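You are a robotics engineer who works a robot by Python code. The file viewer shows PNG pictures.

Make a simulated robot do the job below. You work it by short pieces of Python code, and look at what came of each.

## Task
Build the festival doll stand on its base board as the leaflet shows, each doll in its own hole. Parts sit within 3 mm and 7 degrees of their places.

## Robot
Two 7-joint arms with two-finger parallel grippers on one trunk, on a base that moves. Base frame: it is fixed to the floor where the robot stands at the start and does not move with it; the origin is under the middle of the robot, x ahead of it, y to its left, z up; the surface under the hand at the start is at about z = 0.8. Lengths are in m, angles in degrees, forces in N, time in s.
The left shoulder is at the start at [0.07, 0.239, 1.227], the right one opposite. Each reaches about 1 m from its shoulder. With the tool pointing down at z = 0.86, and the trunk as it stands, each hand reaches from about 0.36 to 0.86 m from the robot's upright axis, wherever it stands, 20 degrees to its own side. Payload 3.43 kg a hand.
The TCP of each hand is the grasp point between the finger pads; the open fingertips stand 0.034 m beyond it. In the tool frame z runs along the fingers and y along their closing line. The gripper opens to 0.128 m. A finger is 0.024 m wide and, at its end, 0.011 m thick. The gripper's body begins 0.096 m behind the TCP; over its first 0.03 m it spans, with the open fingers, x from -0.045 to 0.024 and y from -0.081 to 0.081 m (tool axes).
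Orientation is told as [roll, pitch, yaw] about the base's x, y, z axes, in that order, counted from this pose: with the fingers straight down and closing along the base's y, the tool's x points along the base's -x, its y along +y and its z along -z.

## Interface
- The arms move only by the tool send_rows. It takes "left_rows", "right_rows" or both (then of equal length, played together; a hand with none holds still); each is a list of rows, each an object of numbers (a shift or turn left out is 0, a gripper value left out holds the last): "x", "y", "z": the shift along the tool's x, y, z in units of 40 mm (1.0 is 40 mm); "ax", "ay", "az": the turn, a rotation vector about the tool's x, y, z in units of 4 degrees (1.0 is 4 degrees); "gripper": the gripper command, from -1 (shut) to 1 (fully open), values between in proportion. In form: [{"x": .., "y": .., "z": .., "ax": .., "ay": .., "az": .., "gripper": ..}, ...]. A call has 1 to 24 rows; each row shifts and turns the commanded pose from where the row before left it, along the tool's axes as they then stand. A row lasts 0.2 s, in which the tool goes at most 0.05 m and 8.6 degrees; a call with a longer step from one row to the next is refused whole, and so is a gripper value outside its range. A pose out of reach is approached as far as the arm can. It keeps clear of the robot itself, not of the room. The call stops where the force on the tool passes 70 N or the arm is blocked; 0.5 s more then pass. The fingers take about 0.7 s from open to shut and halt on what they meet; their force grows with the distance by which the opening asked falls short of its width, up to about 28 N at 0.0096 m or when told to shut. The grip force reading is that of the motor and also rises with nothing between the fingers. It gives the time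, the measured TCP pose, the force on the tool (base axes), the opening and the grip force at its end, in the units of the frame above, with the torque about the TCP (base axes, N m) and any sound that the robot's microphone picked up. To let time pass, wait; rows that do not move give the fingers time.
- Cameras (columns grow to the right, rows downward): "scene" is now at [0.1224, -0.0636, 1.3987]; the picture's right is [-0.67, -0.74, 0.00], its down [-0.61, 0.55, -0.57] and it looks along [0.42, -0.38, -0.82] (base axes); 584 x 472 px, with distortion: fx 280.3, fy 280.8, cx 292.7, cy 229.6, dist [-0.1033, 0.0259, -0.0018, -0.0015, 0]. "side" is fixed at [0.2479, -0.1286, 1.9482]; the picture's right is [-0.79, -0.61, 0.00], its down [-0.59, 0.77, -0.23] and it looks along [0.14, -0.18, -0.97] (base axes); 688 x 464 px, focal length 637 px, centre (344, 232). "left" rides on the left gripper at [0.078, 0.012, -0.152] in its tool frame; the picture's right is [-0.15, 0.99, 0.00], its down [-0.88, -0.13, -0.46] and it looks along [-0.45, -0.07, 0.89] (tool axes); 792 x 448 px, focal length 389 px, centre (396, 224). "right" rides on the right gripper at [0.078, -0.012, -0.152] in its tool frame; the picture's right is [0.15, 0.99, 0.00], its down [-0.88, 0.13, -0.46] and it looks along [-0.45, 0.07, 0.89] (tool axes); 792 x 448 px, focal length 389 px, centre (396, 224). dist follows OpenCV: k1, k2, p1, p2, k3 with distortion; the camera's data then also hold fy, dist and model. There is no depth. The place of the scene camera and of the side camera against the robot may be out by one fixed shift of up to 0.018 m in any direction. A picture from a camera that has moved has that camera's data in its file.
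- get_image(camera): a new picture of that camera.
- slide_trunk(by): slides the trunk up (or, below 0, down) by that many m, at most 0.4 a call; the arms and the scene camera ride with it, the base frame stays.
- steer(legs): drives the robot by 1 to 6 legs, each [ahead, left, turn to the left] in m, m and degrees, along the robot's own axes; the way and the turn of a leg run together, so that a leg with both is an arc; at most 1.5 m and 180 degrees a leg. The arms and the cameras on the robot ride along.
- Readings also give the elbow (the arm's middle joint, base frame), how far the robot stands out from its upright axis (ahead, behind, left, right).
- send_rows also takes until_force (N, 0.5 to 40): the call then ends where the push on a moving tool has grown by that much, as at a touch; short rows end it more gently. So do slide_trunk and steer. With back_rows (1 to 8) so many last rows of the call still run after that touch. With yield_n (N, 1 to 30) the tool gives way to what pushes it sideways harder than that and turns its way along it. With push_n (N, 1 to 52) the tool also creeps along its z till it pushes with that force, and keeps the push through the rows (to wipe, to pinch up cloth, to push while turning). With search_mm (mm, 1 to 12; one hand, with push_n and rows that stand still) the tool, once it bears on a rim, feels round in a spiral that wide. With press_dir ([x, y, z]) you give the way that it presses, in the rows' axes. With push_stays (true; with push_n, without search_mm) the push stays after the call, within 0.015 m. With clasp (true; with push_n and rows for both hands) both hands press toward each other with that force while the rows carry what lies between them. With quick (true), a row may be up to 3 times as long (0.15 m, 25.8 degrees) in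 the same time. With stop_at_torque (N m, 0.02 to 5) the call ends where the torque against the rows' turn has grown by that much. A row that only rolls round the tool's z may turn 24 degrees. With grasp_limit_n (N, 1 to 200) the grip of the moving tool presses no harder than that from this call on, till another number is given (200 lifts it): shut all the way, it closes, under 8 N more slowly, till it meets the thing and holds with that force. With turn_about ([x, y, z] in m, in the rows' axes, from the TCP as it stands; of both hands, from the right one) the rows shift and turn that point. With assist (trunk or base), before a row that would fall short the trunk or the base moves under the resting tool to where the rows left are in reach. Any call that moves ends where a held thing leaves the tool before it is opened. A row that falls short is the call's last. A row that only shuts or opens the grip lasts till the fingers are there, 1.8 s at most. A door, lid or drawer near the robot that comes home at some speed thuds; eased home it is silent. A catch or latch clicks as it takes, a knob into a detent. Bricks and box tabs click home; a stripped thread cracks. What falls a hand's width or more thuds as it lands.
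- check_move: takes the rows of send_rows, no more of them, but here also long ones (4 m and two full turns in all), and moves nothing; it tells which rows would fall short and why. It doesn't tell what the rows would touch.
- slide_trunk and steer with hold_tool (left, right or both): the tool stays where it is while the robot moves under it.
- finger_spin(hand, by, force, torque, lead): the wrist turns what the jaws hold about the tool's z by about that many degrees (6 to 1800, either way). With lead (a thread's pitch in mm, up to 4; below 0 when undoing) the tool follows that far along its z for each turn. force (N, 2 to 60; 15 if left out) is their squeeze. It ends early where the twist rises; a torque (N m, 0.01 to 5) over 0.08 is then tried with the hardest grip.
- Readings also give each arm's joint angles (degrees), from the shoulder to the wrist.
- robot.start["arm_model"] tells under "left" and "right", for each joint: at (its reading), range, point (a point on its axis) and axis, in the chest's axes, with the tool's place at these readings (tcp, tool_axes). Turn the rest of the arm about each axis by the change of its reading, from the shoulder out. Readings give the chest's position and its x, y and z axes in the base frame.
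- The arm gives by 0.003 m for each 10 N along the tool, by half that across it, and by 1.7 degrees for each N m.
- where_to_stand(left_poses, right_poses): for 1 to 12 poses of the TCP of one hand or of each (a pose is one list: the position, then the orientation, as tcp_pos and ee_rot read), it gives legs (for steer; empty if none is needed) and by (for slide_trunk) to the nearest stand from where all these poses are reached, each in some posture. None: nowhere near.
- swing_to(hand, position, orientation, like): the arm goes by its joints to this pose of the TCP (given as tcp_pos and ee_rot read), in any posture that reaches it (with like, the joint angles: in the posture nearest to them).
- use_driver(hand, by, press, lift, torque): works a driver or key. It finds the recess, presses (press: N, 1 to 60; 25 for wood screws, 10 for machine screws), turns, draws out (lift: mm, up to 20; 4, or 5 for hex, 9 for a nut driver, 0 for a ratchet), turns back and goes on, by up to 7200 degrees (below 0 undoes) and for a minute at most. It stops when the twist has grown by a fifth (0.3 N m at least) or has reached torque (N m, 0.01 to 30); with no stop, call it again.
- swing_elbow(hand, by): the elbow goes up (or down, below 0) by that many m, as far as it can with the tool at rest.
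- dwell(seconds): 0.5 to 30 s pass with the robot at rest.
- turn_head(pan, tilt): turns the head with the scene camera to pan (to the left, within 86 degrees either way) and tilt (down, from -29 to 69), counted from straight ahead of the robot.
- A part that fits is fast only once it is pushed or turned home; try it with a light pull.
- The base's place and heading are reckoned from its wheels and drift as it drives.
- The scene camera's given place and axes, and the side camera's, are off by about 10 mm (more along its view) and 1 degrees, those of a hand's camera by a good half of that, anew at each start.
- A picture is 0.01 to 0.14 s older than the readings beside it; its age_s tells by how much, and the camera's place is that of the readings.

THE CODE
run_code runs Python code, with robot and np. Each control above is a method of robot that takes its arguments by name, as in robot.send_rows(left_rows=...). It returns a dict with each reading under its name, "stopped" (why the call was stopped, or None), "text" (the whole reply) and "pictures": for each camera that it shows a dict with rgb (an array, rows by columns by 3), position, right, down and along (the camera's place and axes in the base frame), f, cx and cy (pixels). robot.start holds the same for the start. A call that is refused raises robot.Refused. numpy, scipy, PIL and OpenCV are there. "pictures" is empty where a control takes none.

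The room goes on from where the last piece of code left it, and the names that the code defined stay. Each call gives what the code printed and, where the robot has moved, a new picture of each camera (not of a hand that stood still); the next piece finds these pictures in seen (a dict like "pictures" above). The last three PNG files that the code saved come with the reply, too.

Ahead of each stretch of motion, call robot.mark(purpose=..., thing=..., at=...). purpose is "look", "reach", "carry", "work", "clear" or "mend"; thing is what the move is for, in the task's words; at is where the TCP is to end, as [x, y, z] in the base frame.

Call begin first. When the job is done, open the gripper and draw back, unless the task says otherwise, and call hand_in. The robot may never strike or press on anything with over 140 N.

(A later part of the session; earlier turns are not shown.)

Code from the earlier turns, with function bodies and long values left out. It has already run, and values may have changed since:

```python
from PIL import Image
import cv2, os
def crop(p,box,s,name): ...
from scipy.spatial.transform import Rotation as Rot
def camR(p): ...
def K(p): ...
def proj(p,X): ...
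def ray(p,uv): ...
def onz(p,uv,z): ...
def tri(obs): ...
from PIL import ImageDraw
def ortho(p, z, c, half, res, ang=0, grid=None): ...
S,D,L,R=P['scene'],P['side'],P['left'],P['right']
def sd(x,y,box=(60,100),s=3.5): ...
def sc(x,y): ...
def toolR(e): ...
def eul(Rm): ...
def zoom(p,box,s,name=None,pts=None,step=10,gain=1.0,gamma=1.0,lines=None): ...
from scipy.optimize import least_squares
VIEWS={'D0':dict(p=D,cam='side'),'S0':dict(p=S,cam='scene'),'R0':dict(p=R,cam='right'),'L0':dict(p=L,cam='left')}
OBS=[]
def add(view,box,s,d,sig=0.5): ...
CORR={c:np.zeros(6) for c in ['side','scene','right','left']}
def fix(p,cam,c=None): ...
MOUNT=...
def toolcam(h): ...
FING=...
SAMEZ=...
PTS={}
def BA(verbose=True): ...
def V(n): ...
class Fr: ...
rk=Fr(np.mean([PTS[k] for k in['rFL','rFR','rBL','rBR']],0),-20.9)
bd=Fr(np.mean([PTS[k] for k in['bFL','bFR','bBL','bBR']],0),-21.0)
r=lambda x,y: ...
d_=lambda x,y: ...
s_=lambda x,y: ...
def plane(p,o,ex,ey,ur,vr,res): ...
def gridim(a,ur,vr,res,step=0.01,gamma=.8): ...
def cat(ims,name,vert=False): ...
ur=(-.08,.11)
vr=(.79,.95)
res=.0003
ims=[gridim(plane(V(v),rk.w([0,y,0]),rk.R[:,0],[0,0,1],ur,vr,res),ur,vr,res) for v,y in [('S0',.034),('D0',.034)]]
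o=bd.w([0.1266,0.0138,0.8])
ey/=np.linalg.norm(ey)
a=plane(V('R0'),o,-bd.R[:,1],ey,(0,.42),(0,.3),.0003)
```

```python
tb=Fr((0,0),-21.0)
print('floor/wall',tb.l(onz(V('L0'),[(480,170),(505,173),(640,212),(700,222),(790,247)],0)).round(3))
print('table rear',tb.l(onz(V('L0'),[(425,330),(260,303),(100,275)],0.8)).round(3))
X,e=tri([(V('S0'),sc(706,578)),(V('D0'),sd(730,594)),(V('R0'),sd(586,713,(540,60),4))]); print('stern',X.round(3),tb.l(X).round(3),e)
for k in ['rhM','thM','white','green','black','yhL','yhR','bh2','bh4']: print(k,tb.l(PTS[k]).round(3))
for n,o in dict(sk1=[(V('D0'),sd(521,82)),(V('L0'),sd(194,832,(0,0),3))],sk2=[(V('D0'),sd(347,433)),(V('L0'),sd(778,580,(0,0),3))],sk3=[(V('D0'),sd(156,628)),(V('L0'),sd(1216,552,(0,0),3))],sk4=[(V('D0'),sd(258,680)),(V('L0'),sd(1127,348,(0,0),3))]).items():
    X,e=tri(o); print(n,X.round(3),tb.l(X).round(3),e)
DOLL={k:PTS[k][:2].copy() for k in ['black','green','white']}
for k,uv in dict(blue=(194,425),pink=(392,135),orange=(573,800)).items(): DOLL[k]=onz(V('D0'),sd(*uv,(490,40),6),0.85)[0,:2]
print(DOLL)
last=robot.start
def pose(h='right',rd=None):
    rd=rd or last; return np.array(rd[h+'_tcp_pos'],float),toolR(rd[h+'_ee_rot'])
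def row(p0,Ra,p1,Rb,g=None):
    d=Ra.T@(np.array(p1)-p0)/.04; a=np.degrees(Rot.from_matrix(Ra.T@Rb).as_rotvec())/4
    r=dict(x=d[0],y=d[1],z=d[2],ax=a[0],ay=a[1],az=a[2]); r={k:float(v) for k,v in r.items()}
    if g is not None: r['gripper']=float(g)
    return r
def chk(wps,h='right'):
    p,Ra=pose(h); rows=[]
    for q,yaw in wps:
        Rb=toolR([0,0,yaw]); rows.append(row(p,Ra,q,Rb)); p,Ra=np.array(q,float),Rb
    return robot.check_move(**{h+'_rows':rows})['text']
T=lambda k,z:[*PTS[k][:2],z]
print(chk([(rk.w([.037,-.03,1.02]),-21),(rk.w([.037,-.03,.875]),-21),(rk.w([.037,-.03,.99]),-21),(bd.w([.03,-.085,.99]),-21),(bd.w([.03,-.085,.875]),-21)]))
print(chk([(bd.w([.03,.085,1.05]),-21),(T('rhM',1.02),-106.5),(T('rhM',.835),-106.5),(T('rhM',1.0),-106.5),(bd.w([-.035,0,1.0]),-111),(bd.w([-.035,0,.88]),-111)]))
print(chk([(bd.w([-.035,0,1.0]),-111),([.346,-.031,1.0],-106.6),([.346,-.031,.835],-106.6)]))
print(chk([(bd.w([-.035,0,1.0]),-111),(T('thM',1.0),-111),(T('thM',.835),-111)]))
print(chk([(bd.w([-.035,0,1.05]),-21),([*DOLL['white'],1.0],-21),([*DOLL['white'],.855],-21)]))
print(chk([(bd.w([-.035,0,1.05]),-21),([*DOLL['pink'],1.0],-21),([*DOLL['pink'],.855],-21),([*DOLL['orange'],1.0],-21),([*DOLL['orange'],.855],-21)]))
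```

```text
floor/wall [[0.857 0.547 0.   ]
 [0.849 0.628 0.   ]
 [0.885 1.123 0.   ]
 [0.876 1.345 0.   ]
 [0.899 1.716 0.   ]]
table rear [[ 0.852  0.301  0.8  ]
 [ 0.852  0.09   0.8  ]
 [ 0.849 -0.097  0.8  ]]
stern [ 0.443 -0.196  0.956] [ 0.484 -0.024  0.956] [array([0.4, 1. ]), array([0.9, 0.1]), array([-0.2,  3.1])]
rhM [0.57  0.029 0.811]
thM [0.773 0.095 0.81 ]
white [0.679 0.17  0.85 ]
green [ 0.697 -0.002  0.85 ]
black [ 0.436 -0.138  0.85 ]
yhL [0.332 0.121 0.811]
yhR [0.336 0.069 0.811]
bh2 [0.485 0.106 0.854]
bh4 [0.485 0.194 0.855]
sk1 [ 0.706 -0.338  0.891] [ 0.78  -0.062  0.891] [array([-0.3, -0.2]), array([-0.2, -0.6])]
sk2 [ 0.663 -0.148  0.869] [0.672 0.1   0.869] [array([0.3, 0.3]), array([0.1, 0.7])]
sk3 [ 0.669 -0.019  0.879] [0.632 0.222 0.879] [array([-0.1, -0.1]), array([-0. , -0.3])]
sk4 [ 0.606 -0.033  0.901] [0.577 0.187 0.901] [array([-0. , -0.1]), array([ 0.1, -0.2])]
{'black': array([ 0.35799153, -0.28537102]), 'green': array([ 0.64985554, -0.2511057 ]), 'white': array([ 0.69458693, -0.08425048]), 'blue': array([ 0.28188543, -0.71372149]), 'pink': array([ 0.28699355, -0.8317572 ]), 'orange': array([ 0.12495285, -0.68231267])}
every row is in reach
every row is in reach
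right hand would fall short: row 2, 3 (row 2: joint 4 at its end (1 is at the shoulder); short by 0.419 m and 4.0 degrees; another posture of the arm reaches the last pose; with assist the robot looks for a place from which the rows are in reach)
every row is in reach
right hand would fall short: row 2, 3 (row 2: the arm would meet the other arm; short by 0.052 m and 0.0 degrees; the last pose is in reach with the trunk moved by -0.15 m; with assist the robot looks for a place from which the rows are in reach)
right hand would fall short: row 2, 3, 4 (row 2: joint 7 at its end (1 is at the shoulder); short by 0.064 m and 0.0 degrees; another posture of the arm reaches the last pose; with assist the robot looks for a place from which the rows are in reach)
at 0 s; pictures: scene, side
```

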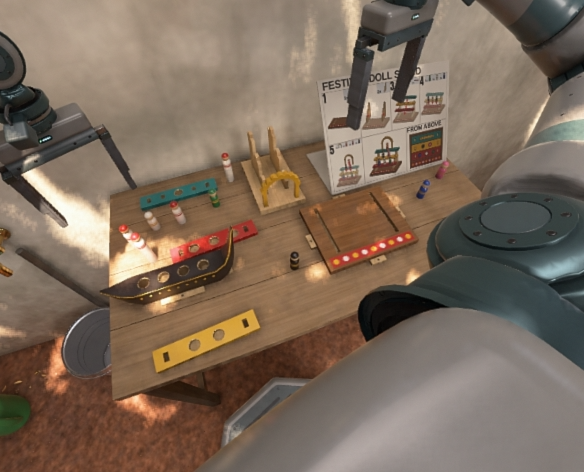

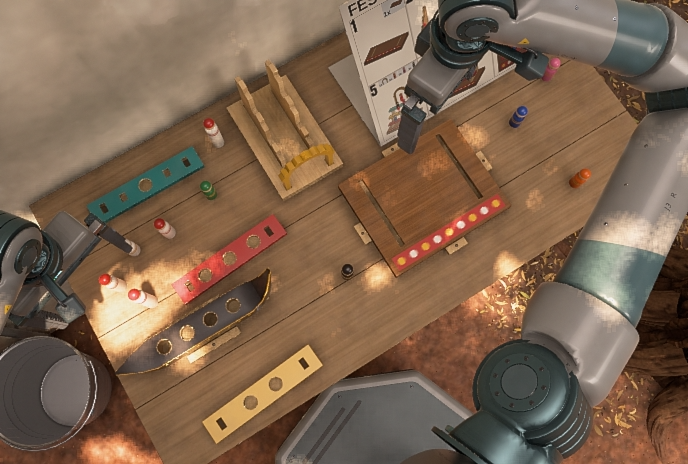

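```python
from scipy.spatial.transform import Slerp
def gcmd(w): return float(np.clip(w/0.128*2-1,-1,1))
def asR(o): 
    o=np.array(o,float)
    return toolR([0,0,float(o)]) if o.ndim==0 else (toolR(o) if o.ndim==1 else o)
def plan(p0,Ra,wps,vmax=.04,wmax=7.,blend=.05,n=None,acc=.014):
    Ps=[np.array(p0,float)]+[np.array(w[0],float) for w in wps]; Rs=[Ra]+[asR(w[1]) for w in wps]
    # dense path with rounded corners; t counts waypoints
    pts=[];ts=[]
    Ls=[max(np.linalg.norm(Ps[i+1]-Ps[i]),1e-6) for i in range(len(Ps)-1)]
    cur=0.
    for i in range(len(Ls)):
        b=min(blend,Ls[i]/2,Ls[i+1]/2) if i<len(Ls)-1 else 0
        e=1-b/Ls[i]
        for s in np.linspace(cur,e,40): pts.append(Ps[i]+(Ps[i+1]-Ps[i])*s); ts.append(i+s)
        if b>0:
            A=Ps[i]+(Ps[i+1]-Ps[i])*e; cur=b/Ls[i+1]; C=Ps[i+1]+(Ps[i+2]-Ps[i+1])*cur
            for s in np.linspace(0,1,20)[1:-1]:
                pts.append((1-s)**2*A+2*s*(1-s)*Ps[i+1]+s*s*C); ts.append((i+e)*(1-s)+s*(i+1+cur))
    pts=np.array(pts); ts=np.clip(ts,0,len(Ls)); sl=Slerp(np.arange(len(Ps)),Rot.from_matrix(Rs)); rs=sl(ts)
    dc=np.maximum(np.linalg.norm(np.diff(pts,axis=0),axis=1)/vmax,np.degrees((rs[:-1].inv()*rs[1:]).magnitude())/wmax)+1e-9
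    c=np.r_[0,np.cumsum(dc)]; tot=c[-1]; a=acc/vmax
    def prof(N): return np.minimum(1,np.minimum(np.arange(1,N+1)*a,np.arange(N,0,-1)*a))
    N=1
    while prof(N).sum()<tot: N+=1
    if n: N=max(N,n)
    w=prof(N); cs=np.cumsum(w)/w.sum()*tot
    tt=np.interp(cs,c,ts); PP=np.stack([np.interp(cs,c,pts[:,k]) for k in range(3)],1); RR=sl(np.clip(tt,0,len(Ls))).as_matrix()
    rows=[];p=Ps[0];Rr=Ra
    for q,Rq in zip(PP,RR): rows.append(row(p,Rr,q,Rq)); p,Rr=q,Rq
    return rows,tt
LOG=[]
def show(r,h='right'):
    print('t',r['time'],'stop',r['stopped'],'| pos',r[h+'_tcp_pos'],'rot',r[h+'_ee_rot'],'F',r[h+'_wrist_force'],'T',r[h+'_torque'],'gap',r[h+'_finger_gap'],'gf',r[h+'_finger_force'])
def send(**kw):
    global last
    r=robot.send_rows(**kw); last=r; LOG.append(r); show(r); return r
def go(wps,w=None,wat=0.,dry=False,vmax=.04,wmax=7.,blend=.05,n=None,acc=.014,left=None,**kw):
    p,Ra=pose(); rows,tt=plan(p,Ra,wps,vmax,wmax,blend,n,acc)
    if w is not None:
        for r_,t in zip(rows,tt):
            if t>=wat: r_['gripper']=gcmd(w)
    assert len(rows)<=24,len(rows)
    a=dict(right_rows=rows)
    if left is not None:
        pl,Rl=pose('left'); lr,_=plan(pl,Rl,left,n=len(rows)); assert len(lr)==len(rows); a['left_rows']=lr
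    c=robot.check_move(**a)['text']
    if dry or 'every row is in reach' not in c: print(len(rows),c); return None
    return send(**a,**kw)
tgt=rk.w([.022,-.03,.99])
robot.mark(purpose='reach',thing='right stepped side',at=rk.w([.022,-.03,.885]).tolist())
r=go([(rk.w([-.02,-.03,1.06]),-20.9),(tgt,-20.9)],w=.04)
print(r['text']); print(tgt)
```

```text
t 3.4 stop None | pos [0.621, -0.4547, 0.9928] rot [0.1, 0.0, -21.0] F [0.7, 0.6, 0.3] T [-0.03, -0.01, -0.01] gap 0.0403 gf 0.0
time: 3.4
left_tcp_pos: [0.6267, -0.0232, 1.0412]
left_ee_rot: [0.0, 0.1, 0.0]
left_wrist_force: [-0.1, 0.2, 0.7]
left_torque: [0.01, 0.03, 0.02]
left_finger_gap: 0.1282
left_finger_force: 0.0
left_joint angles: [89.5, 10.9, -80.7, 84.7, -91.5, 99.1, -106.3]
left_elbow: [0.4981, 0.2897, 1.2261]
right_tcp_pos: [0.621, -0.4547, 0.9928]
right_ee_rot: [0.1, 0.0, -21.0]
right_wrist_force: [0.7, 0.6, 0.3]
right_torque: [-0.03, -0.01, -0.01]
right_finger_gap: 0.0403
right_finger_force: 0.0
right_joint angles: [75.3, 58.9, -67.0, 91.1, -97.6, 100.2, -129.1]
right_elbow: [0.3106, -0.5903, 1.1737]
right joints allow a turn about the tool's z of: [300.0, -40.0]
trunk travel left (down, up): [-0.707, 0.233]
robot x, y, heading: [-0.0004, -0.0008, -0.0]
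stands out: [0.675, 0.299, 0.358, 0.673]
chest position: [0.0046, -0.0029, 1.2258]
chest axes: [[1.0, 0.0, -0.0045], [0.0, 1.0, 0.0017], [0.0045, -0.0017, 1.0]]
head pan, tilt: [-42.0, 55.2]
[ 0.62045398 -0.45641865  0.99      ]
at 3 s; pictures: scene, right, side
```

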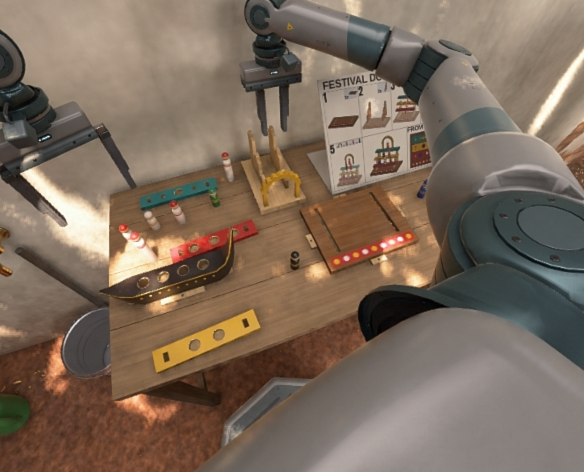

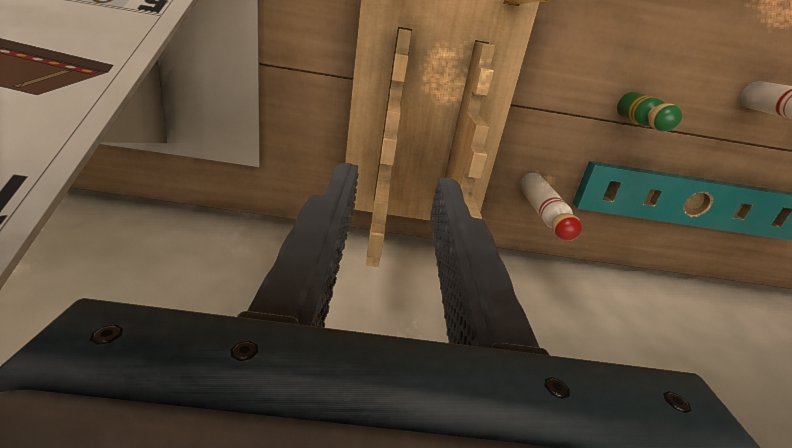

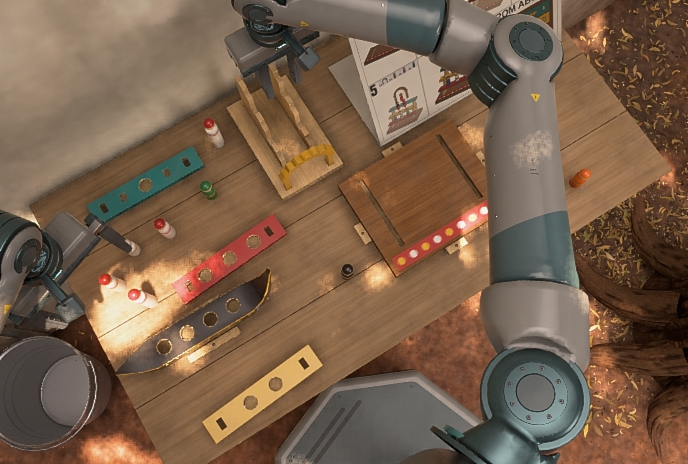

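```python
def reg(name,p=None,cam='right'):
    VIEWS[name]=dict(p=p or seen[cam],cam=cam,rd=last); return VIEWS[name]['p']
R1=reg('R1')
def campose(p,h='right'):
    m,Rm=MOUNT[h]; U,_,Vt=np.linalg.svd(Rm); Rm=U@Vt; U,_,Vt=np.linalg.svd(camR(p)); Rc=U@Vt
    Rt=Rc.T@Rm; return p['position']-Rt@m,Rt
for p,rd in [(R,robot.start),(R1,last),(r['pictures']['right'],last)]:
    t,Rt=campose(p); print(t.round(4),eul(Rt).round(2),rd['right_tcp_pos'],rd['right_ee_rot'],p['age_s'])
    t,Rt=pose('right',rd); print((Rt.T@(p['position']-t)).round(4),(camR(p)@Rt).round(4).tolist())
zoom(R1,(330,0,550,280),4,'a.png',pts=proj(V('R1'),list(PTS.values())),gamma=.8)
zoom(R1,(500,60,792,260),4,'b.png',pts=proj(V('R1'),list(PTS.values())),gamma=.8)
```

```text
Traceback (most recent call last):
  File "code12", line 8, in <module>
    for p,rd in [(R,robot.start),(R1,last),(r['pictures']['right'],last)]:
                                            ~~~~~~~~~~~~~^^^^^^^^^
KeyError: 'right'
at 3 s; pictures: none, as the robot has not moved
```

```python
print(r['pictures'].keys())
g2=robot.get_image(camera='right'); print(g2.keys())
for p,rd in [(R,robot.start),(R1,last),(g2['pictures']['right'],last)]:
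    t,Rt=campose(p); print(t.round(4),eul(Rt).round(2),rd['right_tcp_pos'],rd['right_ee_rot'],p['age_s'])
    t,Rt=pose('right',rd); print((Rt.T@(p['position']-t)).round(4),(camR(p)@Rt).round(4).tolist())
print(g2['text'])
zoom(R1,(330,0,550,280),4,'a.png',pts=proj(V('R1'),list(PTS.values())),gamma=.8)
zoom(R1,(500,60,792,260),4,'b.png',pts=proj(V('R1'),list(PTS.values())),gamma=.8)
```

```text
dict_keys([])
dict_keys(['stopped', 'text', 'taken', 'pictures'])
[ 0.3706 -0.5051  1.1443] [ 0.04  0.14 -0.02] [0.3698, -0.5059, 1.144] [0.0, 0.1, 0.1] 0.021
[ 0.0766 -0.0112 -0.1524] [[0.1435, 0.9897, -0.0007], [-0.8803, 0.1273, -0.4569], [-0.4521, 0.0662, 0.8895]]
[ 0.6206 -0.4542  0.9919] [  0.13   0.26 -21.  ] [0.621, -0.4547, 0.9928] [0.1, 0.0, -21.0] 0.044
[ 0.0773 -0.0117 -0.1514] [[0.1455, 0.9894, -0.0012], [-0.8818, 0.1292, -0.4535], [-0.4486, 0.0671, 0.8912]]
[ 0.6206 -0.4542  0.9919] [  0.13   0.26 -21.  ] [0.621, -0.4547, 0.9928] [0.1, 0.0, -21.0] 0.044
[ 0.0773 -0.0117 -0.1514] [[0.1455, 0.9894, -0.0012], [-0.8818, 0.1292, -0.4535], [-0.4486, 0.0671, 0.8912]]
taken
at 3 s; pictures: a.png, b.png
```

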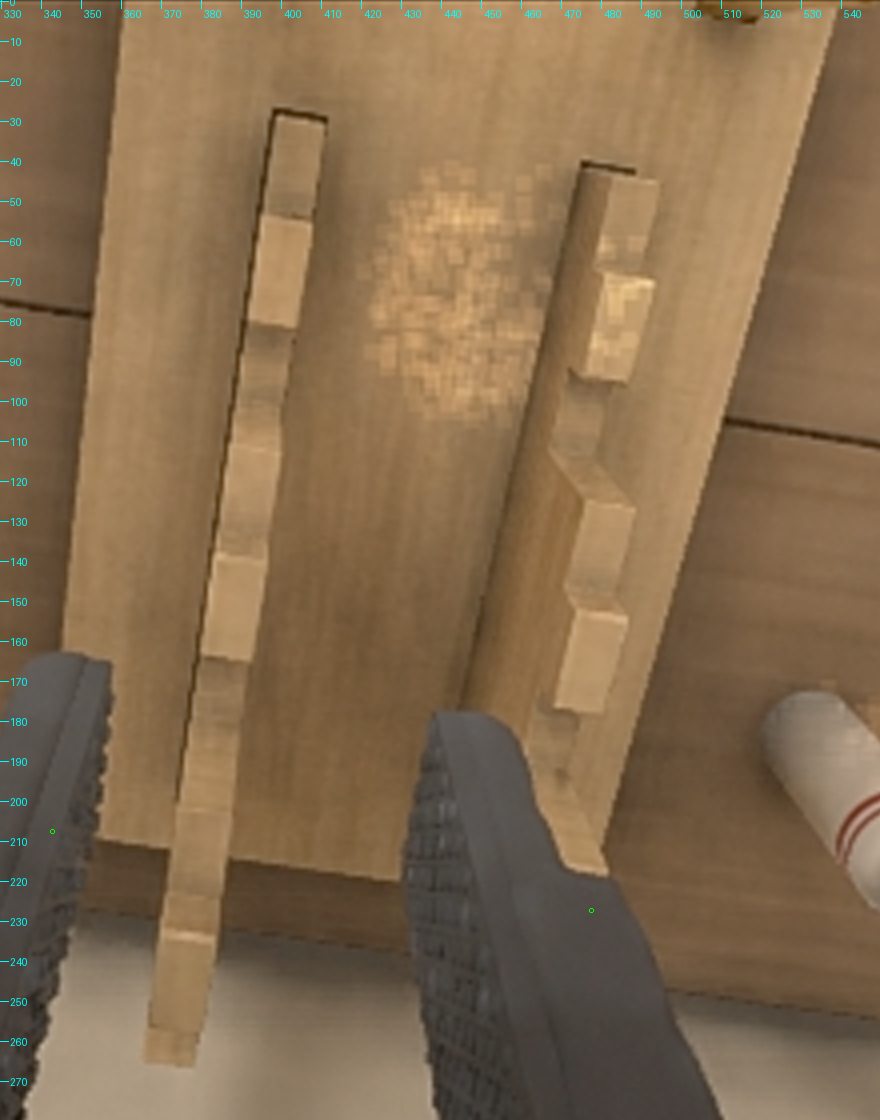

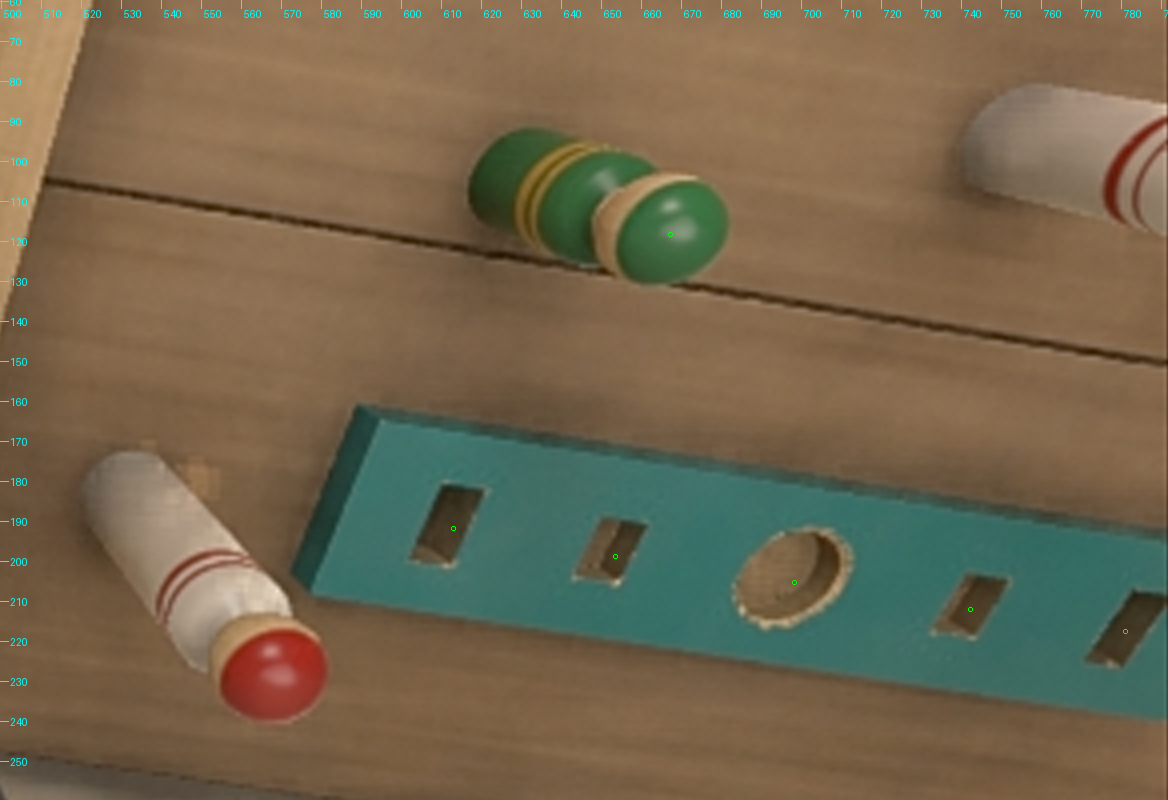

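```python
from scipy.sparse import lil_matrix
def camfrom(t,Rt,h='right',base=None):
    m,Rm=MOUNT[h]; U,_,Vt=np.linalg.svd(Rm); Rm=U@Vt; Rc=Rm@Rt.T
    q=dict(base); q['position']=t+Rt@m; q['right'],q['down'],q['along']=Rc; return q
def meanpose(p,rd,h='right'):
    t1,Ra=campose(p,h); t2,Rb=pose(h,rd)
    return (t1+t2)/2,Rot.from_matrix([Ra,Rb]).mean().as_matrix()
def reg(name,p=None,cam='right',rd=None):
    p=p or seen[cam]; rd=rd or last
    VIEWS[name]=dict(p=p,cam=cam,rd=rd)
    if cam in MOUNT:
        VIEWS[name]['tp']=meanpose(p,rd,cam); VIEWS[name]['d']=np.zeros(6)
    return p
def vpose(n,d=None):
    v=VIEWS[n]; d=v['d'] if d is None else d; t,Rt=v['tp']
    return t+d[:3],Rot.from_rotvec(d[3:]).as_matrix()@Rt
def V(n,c=None,d=None):
    v=VIEWS[n]
    if 'tp' in v: return fix(camfrom(*vpose(n,d),v['cam'],v['p']),v['cam'],c)
    return fix(v['p'],v['cam'],c)
reg('R0',R,'right',robot.start); reg('L0',L,'left',robot.start); reg('R1',R1)
PADH=[.0115]
def BA(verbose=True):
    names=[k for k in dict.fromkeys(o[1] for o in OBS) if sum(o[1]==k for o in OBS)>=2]
    for k in names:
        if k not in PTS: PTS[k]=tri([(V(v),uv) for v,n,uv,s in OBS if n==k])[0]
    cams=list(CORR); ix={k:i for i,k in enumerate(names)}
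    byv={v:[o for o in OBS if o[0]==v and o[1] in ix] for v in VIEWS}; byv={v:o for v,o in byv.items() if o}
    hv=[v for v in byv if 'tp' in VIEWS[v]]; n0=25+6*len(hv)
    pre={v:([ix[o[1]] for o in os_],np.array([o[2] for o in os_]),np.array([o[3] for o in os_])[:,None]) for v,os_ in byv.items()}
    def res(x,show=False):
        C={c:x[6*i:6*i+6] for i,c in enumerate(cams)}; X=x[n0:].reshape(-1,3); r=[]
        Dv={v:x[25+6*i:31+6*i] for i,v in enumerate(hv)}
        for v,os_ in byv.items():
            e=proj(V(v,C[VIEWS[v]['cam']],Dv.get(v)),X[pre[v][0]])-pre[v][1]
            if show: print(v,'rms',np.sqrt((e**2).mean()).round(2),[(o[1],ee.round(1).tolist()) for o,ee in zip(os_,e) if np.abs(ee).max()>1.0], (np.r_[Dv[v][:3]*1000,np.degrees(Dv[v][3:])].round(2).tolist() if v in Dv else ''))
            r.append((e/pre[v][2]).ravel())
        for v in hv: r+=[Dv[v][:3]/.0004,Dv[v][3:]/.0015]
        for c in cams:
            sp,sr=(.014,.015) if c in('side','scene') else (.003,.008)
            r+= [C[c][:3]/sp,C[c][3:]/sr]
        fe=[]
        for h,sx,sy,g,uv in FING:
            e=proj(fix(toolcam(h),h,C[h]),[sx*x[24],sy*g/2,.034])[0]-uv; r.append(e/1.0); fe.append(e.round(1).tolist())
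        if show: print('finger',fe)
        for grp in SAMEZ:
            z=X[[ix[k] for k in grp if k in ix],2]
            if len(z): r.append((z-z.mean())/.0004)
        return np.concatenate(r)
    x0=np.r_[np.concatenate([CORR[c] for c in cams]),PADH[0],np.concatenate([VIEWS[v]['d'] for v in hv]),np.array([PTS[k] for k in names]).ravel()]
    s=least_squares(res,x0,loss='soft_l1',f_scale=2,x_scale=.001,max_nfev=25)
    for i,c in enumerate(cams): CORR[c]=s.x[6*i:6*i+6]
    for i,v in enumerate(hv): VIEWS[v]['d']=s.x[25+6*i:31+6*i]
    PADH[0]=s.x[24]
    for k in names: PTS[k]=s.x[n0:].reshape(-1,3)[ix[k]]
    if verbose:
        res(s.x,True); print('pad half',s.x[24])
        for c in cams: print(c,(CORR[c][:3]*1000).round(1),np.degrees(CORR[c][3:]).round(2))
add('R1',(330,0),4,dict(Rt1=(279,270),Rt2=(233,605),Rt3=(181,980),Lt1=(616,327),Lt2=(590,662)),.4)
add('R1',(500,60),4,dict(green=(671,232),tsR=(450,525),tqR=(611,551),thM=(793,578),tqL=(972,605),tsL=(1127,628)),.4)
add('R0',(340,160),6,dict(Rt1=(494,616),Rt2=(386,880),Lt1=(714,727),Lt2=(617,988)))
add('D0',(215,50),7,dict(Rt1=(627,569),Rt2=(516,355),Lt2=(313,470),Rt3=(410,123)),.6)
SAMEZ+=[['Rt1','Lt1'],['Rt2','Lt2']]
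FING+=[('right',1,-1,.0403,np.array(sd(110,662,(330,0),4))),('right',1,1,.0403,np.array(sd(433,712,(330,0),4)))]
BA()
for k in ['Rt1','Rt2','Rt3','Lt1','Lt2','rFL','rFR','rBL','rBR']: print(k,rk.l(PTS[k]).round(4))
def on(v,box,s,pts,z,fr=None):
    X=onz(V(v),[sd(x,y,box,s) for x,y in pts],z); return X if fr is None else fr.l(X)
print(on('R1',(330,0),4,[(275,113),(325,118),(609,175),(658,181)],.842,rk).round(4))
print(on('R1',(330,0),4,[(261,213),(312,220),(296,326),(247,320)],PTS['Rt1'][2],rk).round(4))
print(on('R1',(330,0),4,[(215,550),(266,557),(250,660),(202,654)],PTS['Rt2'][2],rk).round(4))
print(on('R1',(330,0),4,[(161,930),(215,936),(200,1030),(149,1023)],PTS['Rt3'][2],rk).round(4))
print(on('R1',(330,0),4,[(145,1061),(194,1066)],.922,rk).round(4))
print('slot',on('R1',(330,0),4,[(272,107),(328,116),(581,159),(636,168)],.814,rk).round(4))
print(rk.l(vpose('R1')[0]).round(4),eul(vpose('R1')[1]))
```

```text
D0 rms 0.25 [] 
S0 rms 0.18 [] 
R0 rms 0.24 [] [-0.02, -0.09, 0.15, 0.02, -0.01, -0.01]
L0 rms 0.25 [] [0.02, -0.05, -0.08, 0.01, 0.01, -0.01]
R1 rms 0.14 [] [0.01, 0.16, -0.06, -0.02, 0.0, 0.01]
finger [[-0.3, -0.2], [-0.2, 0.7], [-0.3, 0.2], [-0.0, -0.6], [1.7, 0.5], [-0.7, -0.6]]
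pad half 0.011474338984250742
side [ 7.6 -5.7 13.4] [ 0.46  0.14 -0.37]
scene [ 9.4 -8.2  4.7] [-0.59  0.4  -0.14]
right [ 1.7 -0.8 -2.3] [0.62 0.14 0.33]
left [-2.8 -0.7  6.4] [-0.29 -0.04 -0.45]
Rt1 [-0.0292 -0.0327  0.8594]
Rt2 [ 0.0181 -0.0332  0.9003]
Rt3 [ 0.0655 -0.0339  0.9406]
Lt1 [-0.0286  0.0268  0.8595]
Lt2 [0.0189 0.0264 0.9004]
rFL [-0.1047  0.0622  0.8164]
rFR [-0.1052 -0.0668  0.8165]
rBL [0.1049 0.0623 0.8164]
rBR [ 0.1035 -0.0676  0.8164]
[[-0.0525 -0.037   0.842 ]
 [-0.053  -0.0282  0.842 ]
 [-0.0515  0.0231  0.842 ]
 [-0.0519  0.0319  0.842 ]]
[[-0.0375 -0.0371  0.8594]
 [-0.0377 -0.0284  0.8594]
 [-0.0205 -0.0284  0.8594]
 [-0.0202 -0.037   0.8594]]
[[ 0.0095 -0.0373  0.9003]
 [ 0.0095 -0.0291  0.9003]
 [ 0.0269 -0.0292  0.9003]
 [ 0.027  -0.0372  0.9003]]
[[ 0.0572 -0.0379  0.9406]
 [ 0.057  -0.0297  0.9406]
 [ 0.074  -0.0298  0.9406]
 [ 0.0739 -0.0378  0.9406]]
[[ 0.0936 -0.0375  0.922 ]
 [ 0.0933 -0.0291  0.922 ]]
slot [[-0.0529 -0.0375  0.814 ]
 [-0.053  -0.0267  0.814 ]
 [-0.0529  0.0227  0.814 ]
 [-0.0529  0.0336  0.814 ]]
[ 0.0216 -0.0279  0.9923] [  0.09544834   0.12567659 -20.99083923]
at 3 s; pictures: none, as the robot has not moved
```

```python
def pose(h='right',rd=None):
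    if rd is not None: return np.array(rd[h+'_tcp_pos'],float),toolR(rd[h+'_ee_rot'])
    p=robot.get_image(camera=h)['pictures'][h]
    return meanpose(p,last,h)
def snap(name):
    return reg(name,robot.get_image(camera='right')['pictures']['right'])
tgt=rk.w([.018,-.0332,.888])
r=go([(tgt+[0,0,.05],-21.15),(tgt,-21.15)],vmax=.03)
R2=snap('R2'); print(rk.l(vpose('R2')[0]).round(4),eul(vpose('R2')[1]))
zoom(R2,(300,0,560,350),3.5,'a.png',pts=proj(V('R2'),list(PTS.values())),gamma=.8)
```

```text
t 4.8 stop None | pos [0.6152, -0.4574, 0.8872] rot [-0.1, -0.2, -21.0] F [-0.2, -0.2, -0.9] T [0.01, 0.01, 0.0] gap 0.0403 gf 0.1
[ 0.0168 -0.0327  0.8868] [ -0.14479075  -0.10306525 -21.00557141]
at 5 s; pictures: scene, right, side, a.png
```

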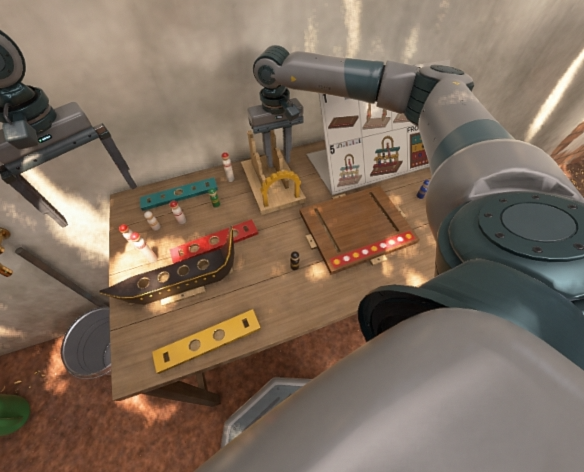

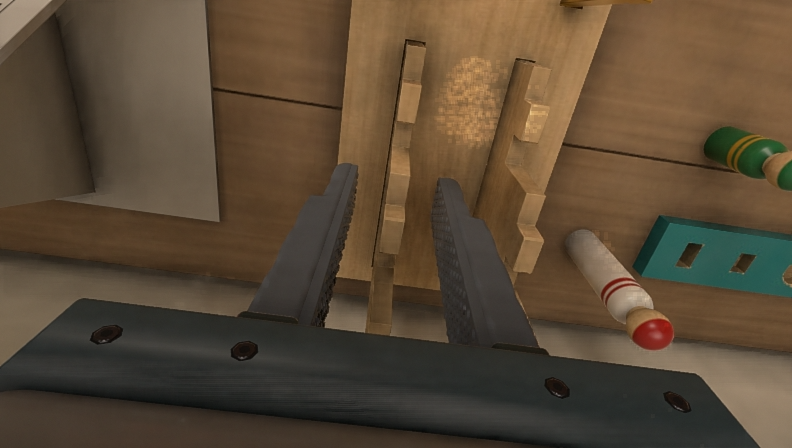

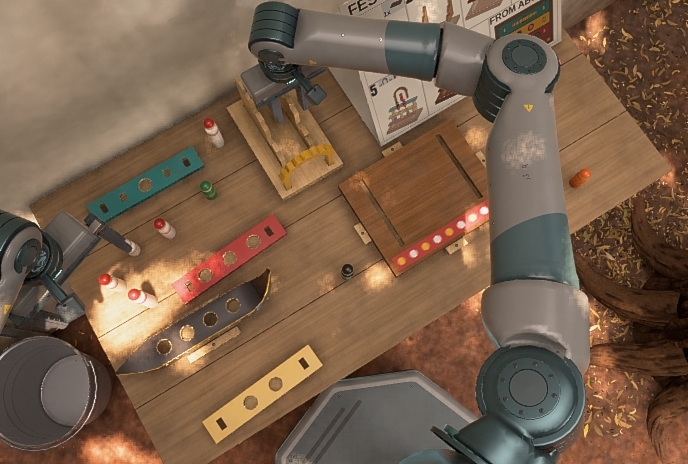

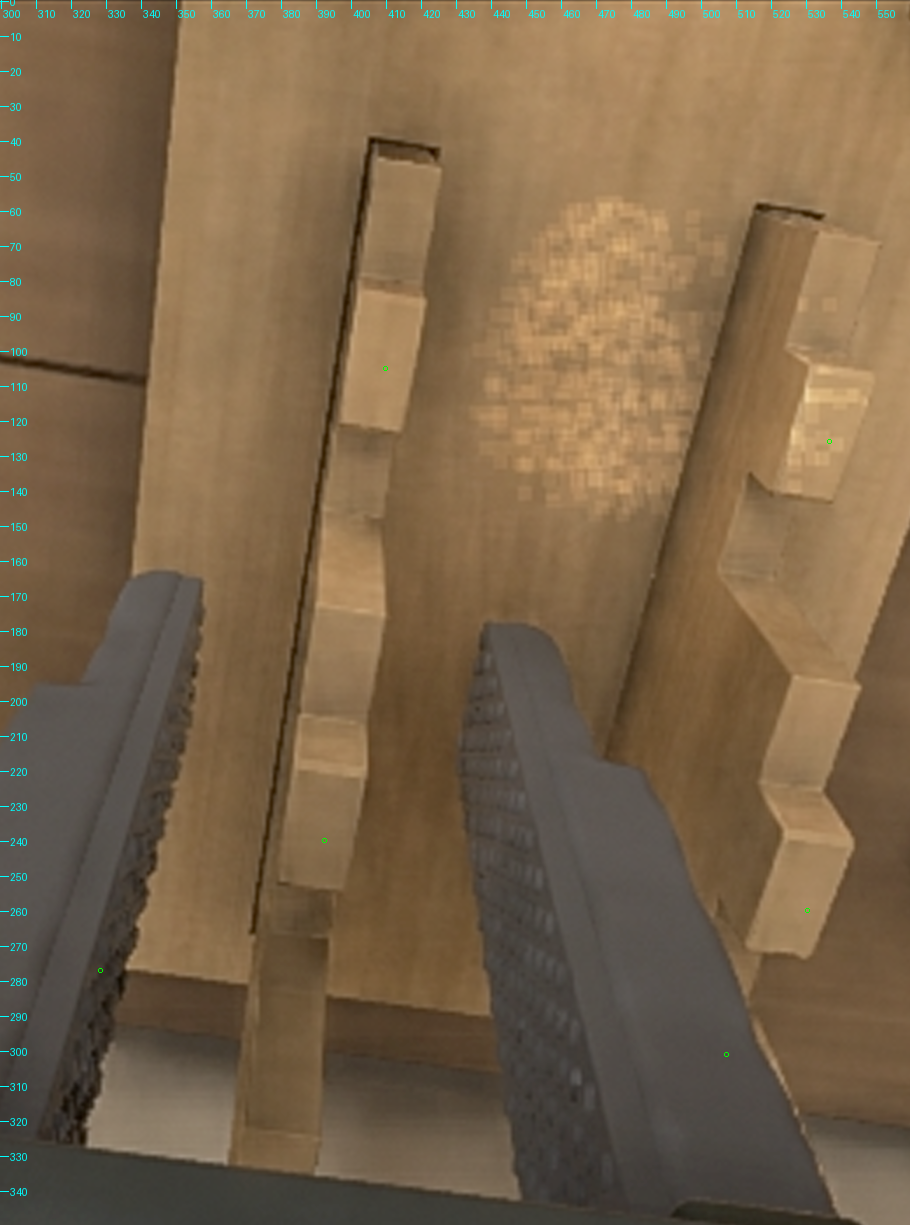

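```python
add('R2',(300,0),3.5,dict(Rt1=(382,360),Rt2=(321.5,829),Lt1=(821,431),Lt2=(798,895),Ls1a=(820,230),Ls1b=(880,240),Ls2a=(793,674),Ls2b=(860,684),Lin=(718,572),Rs1a=(376,156),Rs1b=(441,165),Rs2a=(316,606),Rs2b=(385,615),k1=(369,137),k2=(441,147),k3=(755,202),k4=(826,213)),.5)
add('R1',(330,0),4,dict(Ls1a=(609,175),Ls1b=(658,181),Ls2a=(583,502),Ls2b=(635,509),Lin=(549,450),Rs1a=(275,113),Rs1b=(325,118),Rs2a=(229,440),Rs2b=(281,447),k1=(272,107),k2=(328,116),k3=(581,159),k4=(636,168)),.5)
add('R2',(0,0),1,dict(tsR=(689.7,255.2),tqR=(742.3,263.2)),.7)
SAMEZ+=[['Ls1a','Ls1b','Rs1a','Rs1b','Lin'],['Ls2a','Ls2b','Rs2a','Rs2b']]; SAMEZ[1]+=['k1','k2','k3','k4']
BA()
for k in ['Rt1','Rt2','Rt3','Lt1','Lt2','Ls1a','Ls1b','Ls2a','Ls2b','Lin','Rs1a','Rs1b','Rs2a','Rs2b','k1','k2','k3','k4']: print(k,rk.l(PTS[k]).round(4))
for k in ['d1','sLb','sLf','sRb','rhM','leafL']: print(k,bd.l(PTS[k]).round(4))
t,Rt=vpose('R2'); print(rk.l(t))
for k in ['Rt1','Rt2','Rt3']: print(k,(Rt.T@(PTS[k]-t)).round(4))
```

```text
D0 rms 0.24 [] 
S0 rms 0.19 [] 
R0 rms 0.26 [] [-0.19, -0.16, 0.09, 0.03, -0.01, 0.01]
L0 rms 0.26 [] [0.01, -0.04, -0.08, 0.01, 0.01, -0.01]
R1 rms 0.28 [] [-0.12, 0.1, -0.47, -0.08, 0.04, 0.02]
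R2 rms 0.21 [] [0.32, 0.11, 0.46, 0.05, -0.04, -0.04]
finger [[-0.3, -0.1], [-0.1, 0.8], [-0.3, 0.2], [-0.1, -0.6], [1.7, 0.5], [-0.8, -0.7]]
pad half 0.011468905597743141
side [ 4.8 -5.  11.5] [ 0.48 -0.02 -0.38]
scene [ 8.2 -6.9  3.7] [-0.56  0.29 -0.12]
right [ 1.9 -0.2 -2.3] [0.45 0.17 0.3 ]
left [-2.  -1.1  7.2] [-0.36 -0.07 -0.47]
Rt1 [-0.0294 -0.0329  0.8574]
Rt2 [ 0.0185 -0.0333  0.898 ]
Rt3 [ 0.0661 -0.034   0.9387]
Lt1 [-0.029   0.0268  0.8574]
Lt2 [0.0192 0.0265 0.8979]
Ls1a [-0.0525  0.0219  0.8478]
Ls1b [-0.0526  0.0302  0.8478]
Ls2a [-0.0043  0.0222  0.8847]
Ls2b [-0.0043  0.031   0.8847]
Lin [-0.0049  0.0218  0.8478]
Rs1a [-0.0529 -0.0373  0.8478]
Rs1b [-0.0532 -0.0288  0.8478]
Rs2a [-0.0048 -0.0376  0.8848]
Rs2b [-0.0049 -0.0291  0.8848]
k1 [-0.0536 -0.0378  0.8144]
k2 [-0.0538 -0.027   0.8144]
k3 [-0.0534  0.0221  0.8144]
k4 [-0.0535  0.0332  0.8144]
d1 [-0.0809  0.101   0.8134]
sLb [0.0859 0.0833 0.8132]
sLf [-0.0583  0.0836  0.8134]
sRb [ 0.0855 -0.0866  0.8133]
rhM [0.0862 0.3605 0.8107]
leafL [0.1259 0.0118 0.8016]
[ 0.01706292 -0.03247418  0.88724778]
Rt1 [ 0.0466 -0.0005  0.0297]
Rt2 [-0.0015 -0.0009 -0.0108]
Rt3 [-0.0492 -0.0015 -0.0513]
at 5 s; pictures: none, as the robot has not moved
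```

```python
r=send(right_rows=[dict(y=-.0006/.04,gripper=-1),dict(gripper=-1),dict(gripper=-1)])
R3=snap('R3'); print(rk.l(vpose('R3')[0]).round(4),eul(vpose('R3')[1]))
zoom(R3,(300,0,560,350),3.5,'a.png',pts=proj(V('R3'),list(PTS.values())),gamma=.8)
```

```text
t 5.8 stop None | pos [0.6147, -0.4579, 0.8888] rot [-0.1, -0.2, -21.0] F [0.4, 0.2, 0.1] T [-0.01, 0.03, 0.0] gap 0.0084 gf 28.1
[ 0.0173 -0.0334  0.8892] [ -0.10350394  -0.09765839 -20.99405825]
at 6 s; pictures: scene, right, side, a.png
```

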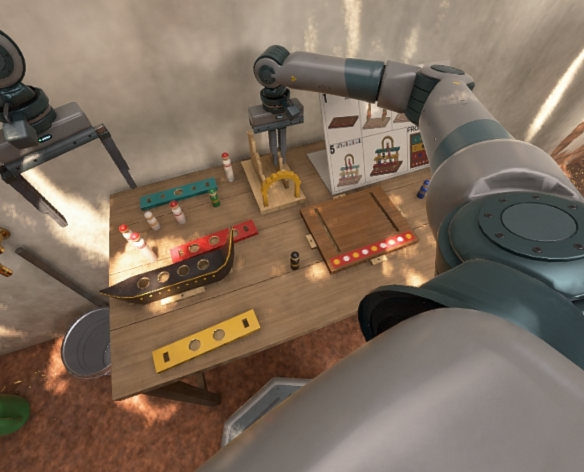

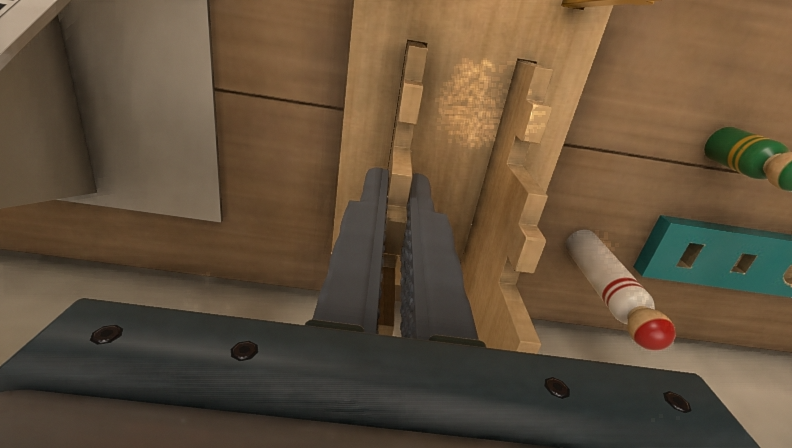

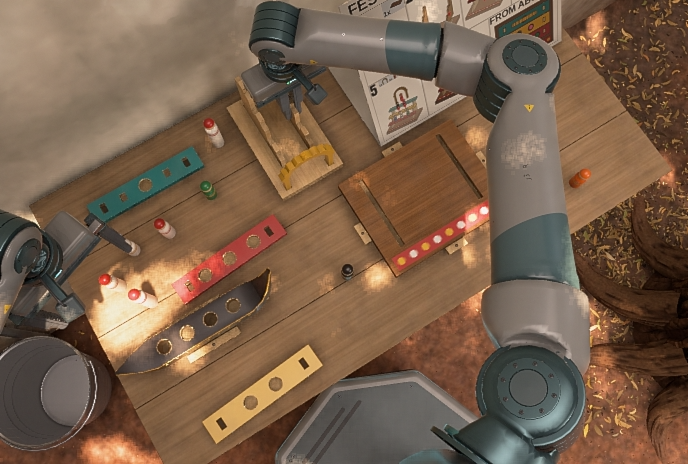

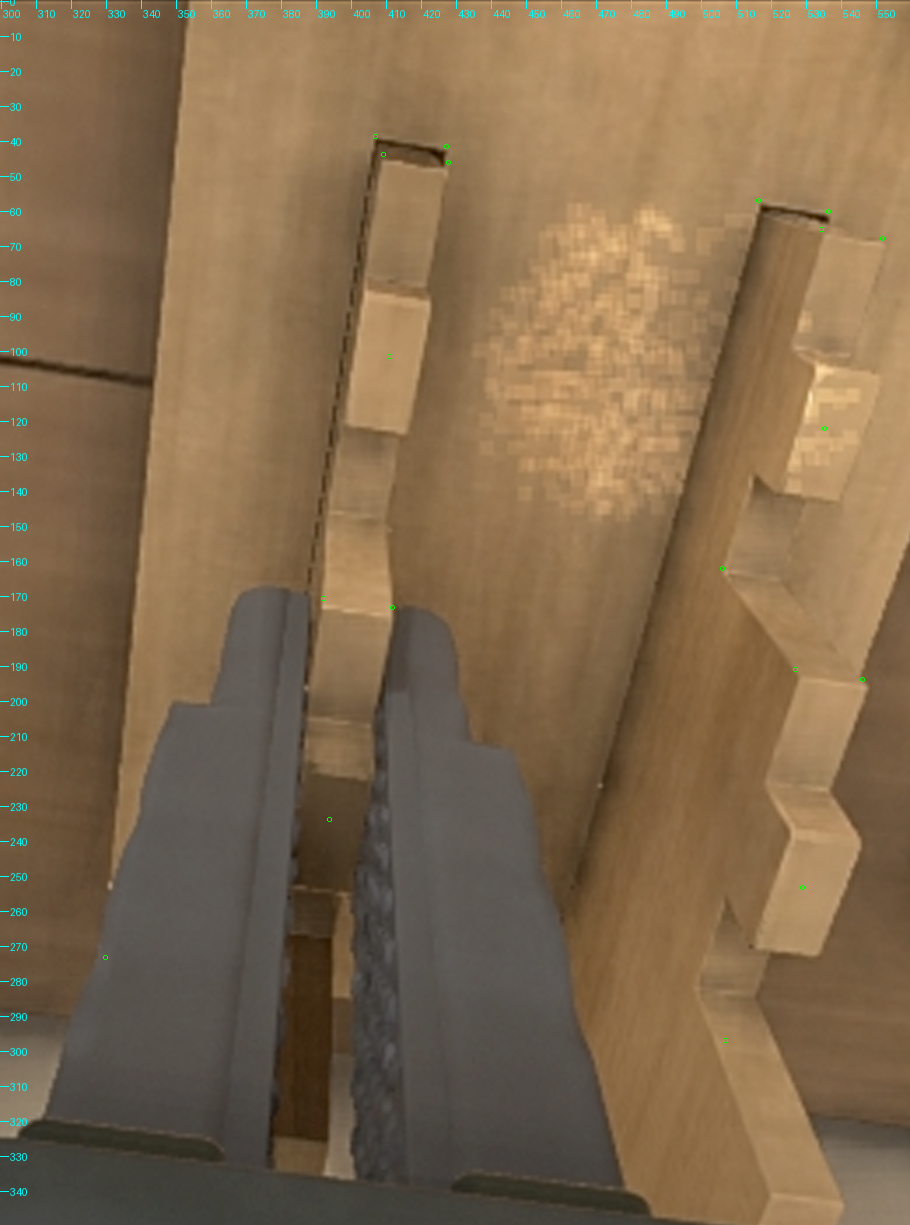

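```python
p,Ra=pose()
robot.mark(purpose='carry',thing='right stepped side',at=bd.w([.0125,-.0866,.887]).tolist())
r=go([(p+[0,0,.135],-21),(bd.w([.07,.10,1.02]),-21),(bd.w([-.005,-.06,.99]),-21),(bd.w([-.005,-.068,.935]),-21)],vmax=.04,acc=.012,blend=.04)
R4=snap('R4'); print(bd.l(vpose('R4')[0]).round(4),eul(vpose('R4')[1]))
zoom(R4,(280,0,792,350),2.6,'a.png',pts=proj(V('R4'),list(PTS.values())),gamma=.8,step=20)
```

```text
t 9.5 stop None | pos [0.3036, -0.5489, 0.9339] rot [0.0, -0.2, -21.0] F [0.3, -0.5, -1.3] T [0.01, 0.01, 0.0] gap 0.0084 gf 28.4
[-0.0045 -0.069   0.9341] [ -0.05213202  -0.1224788  -20.96151044]
at 9 s; pictures: scene, right, side, a.png
```

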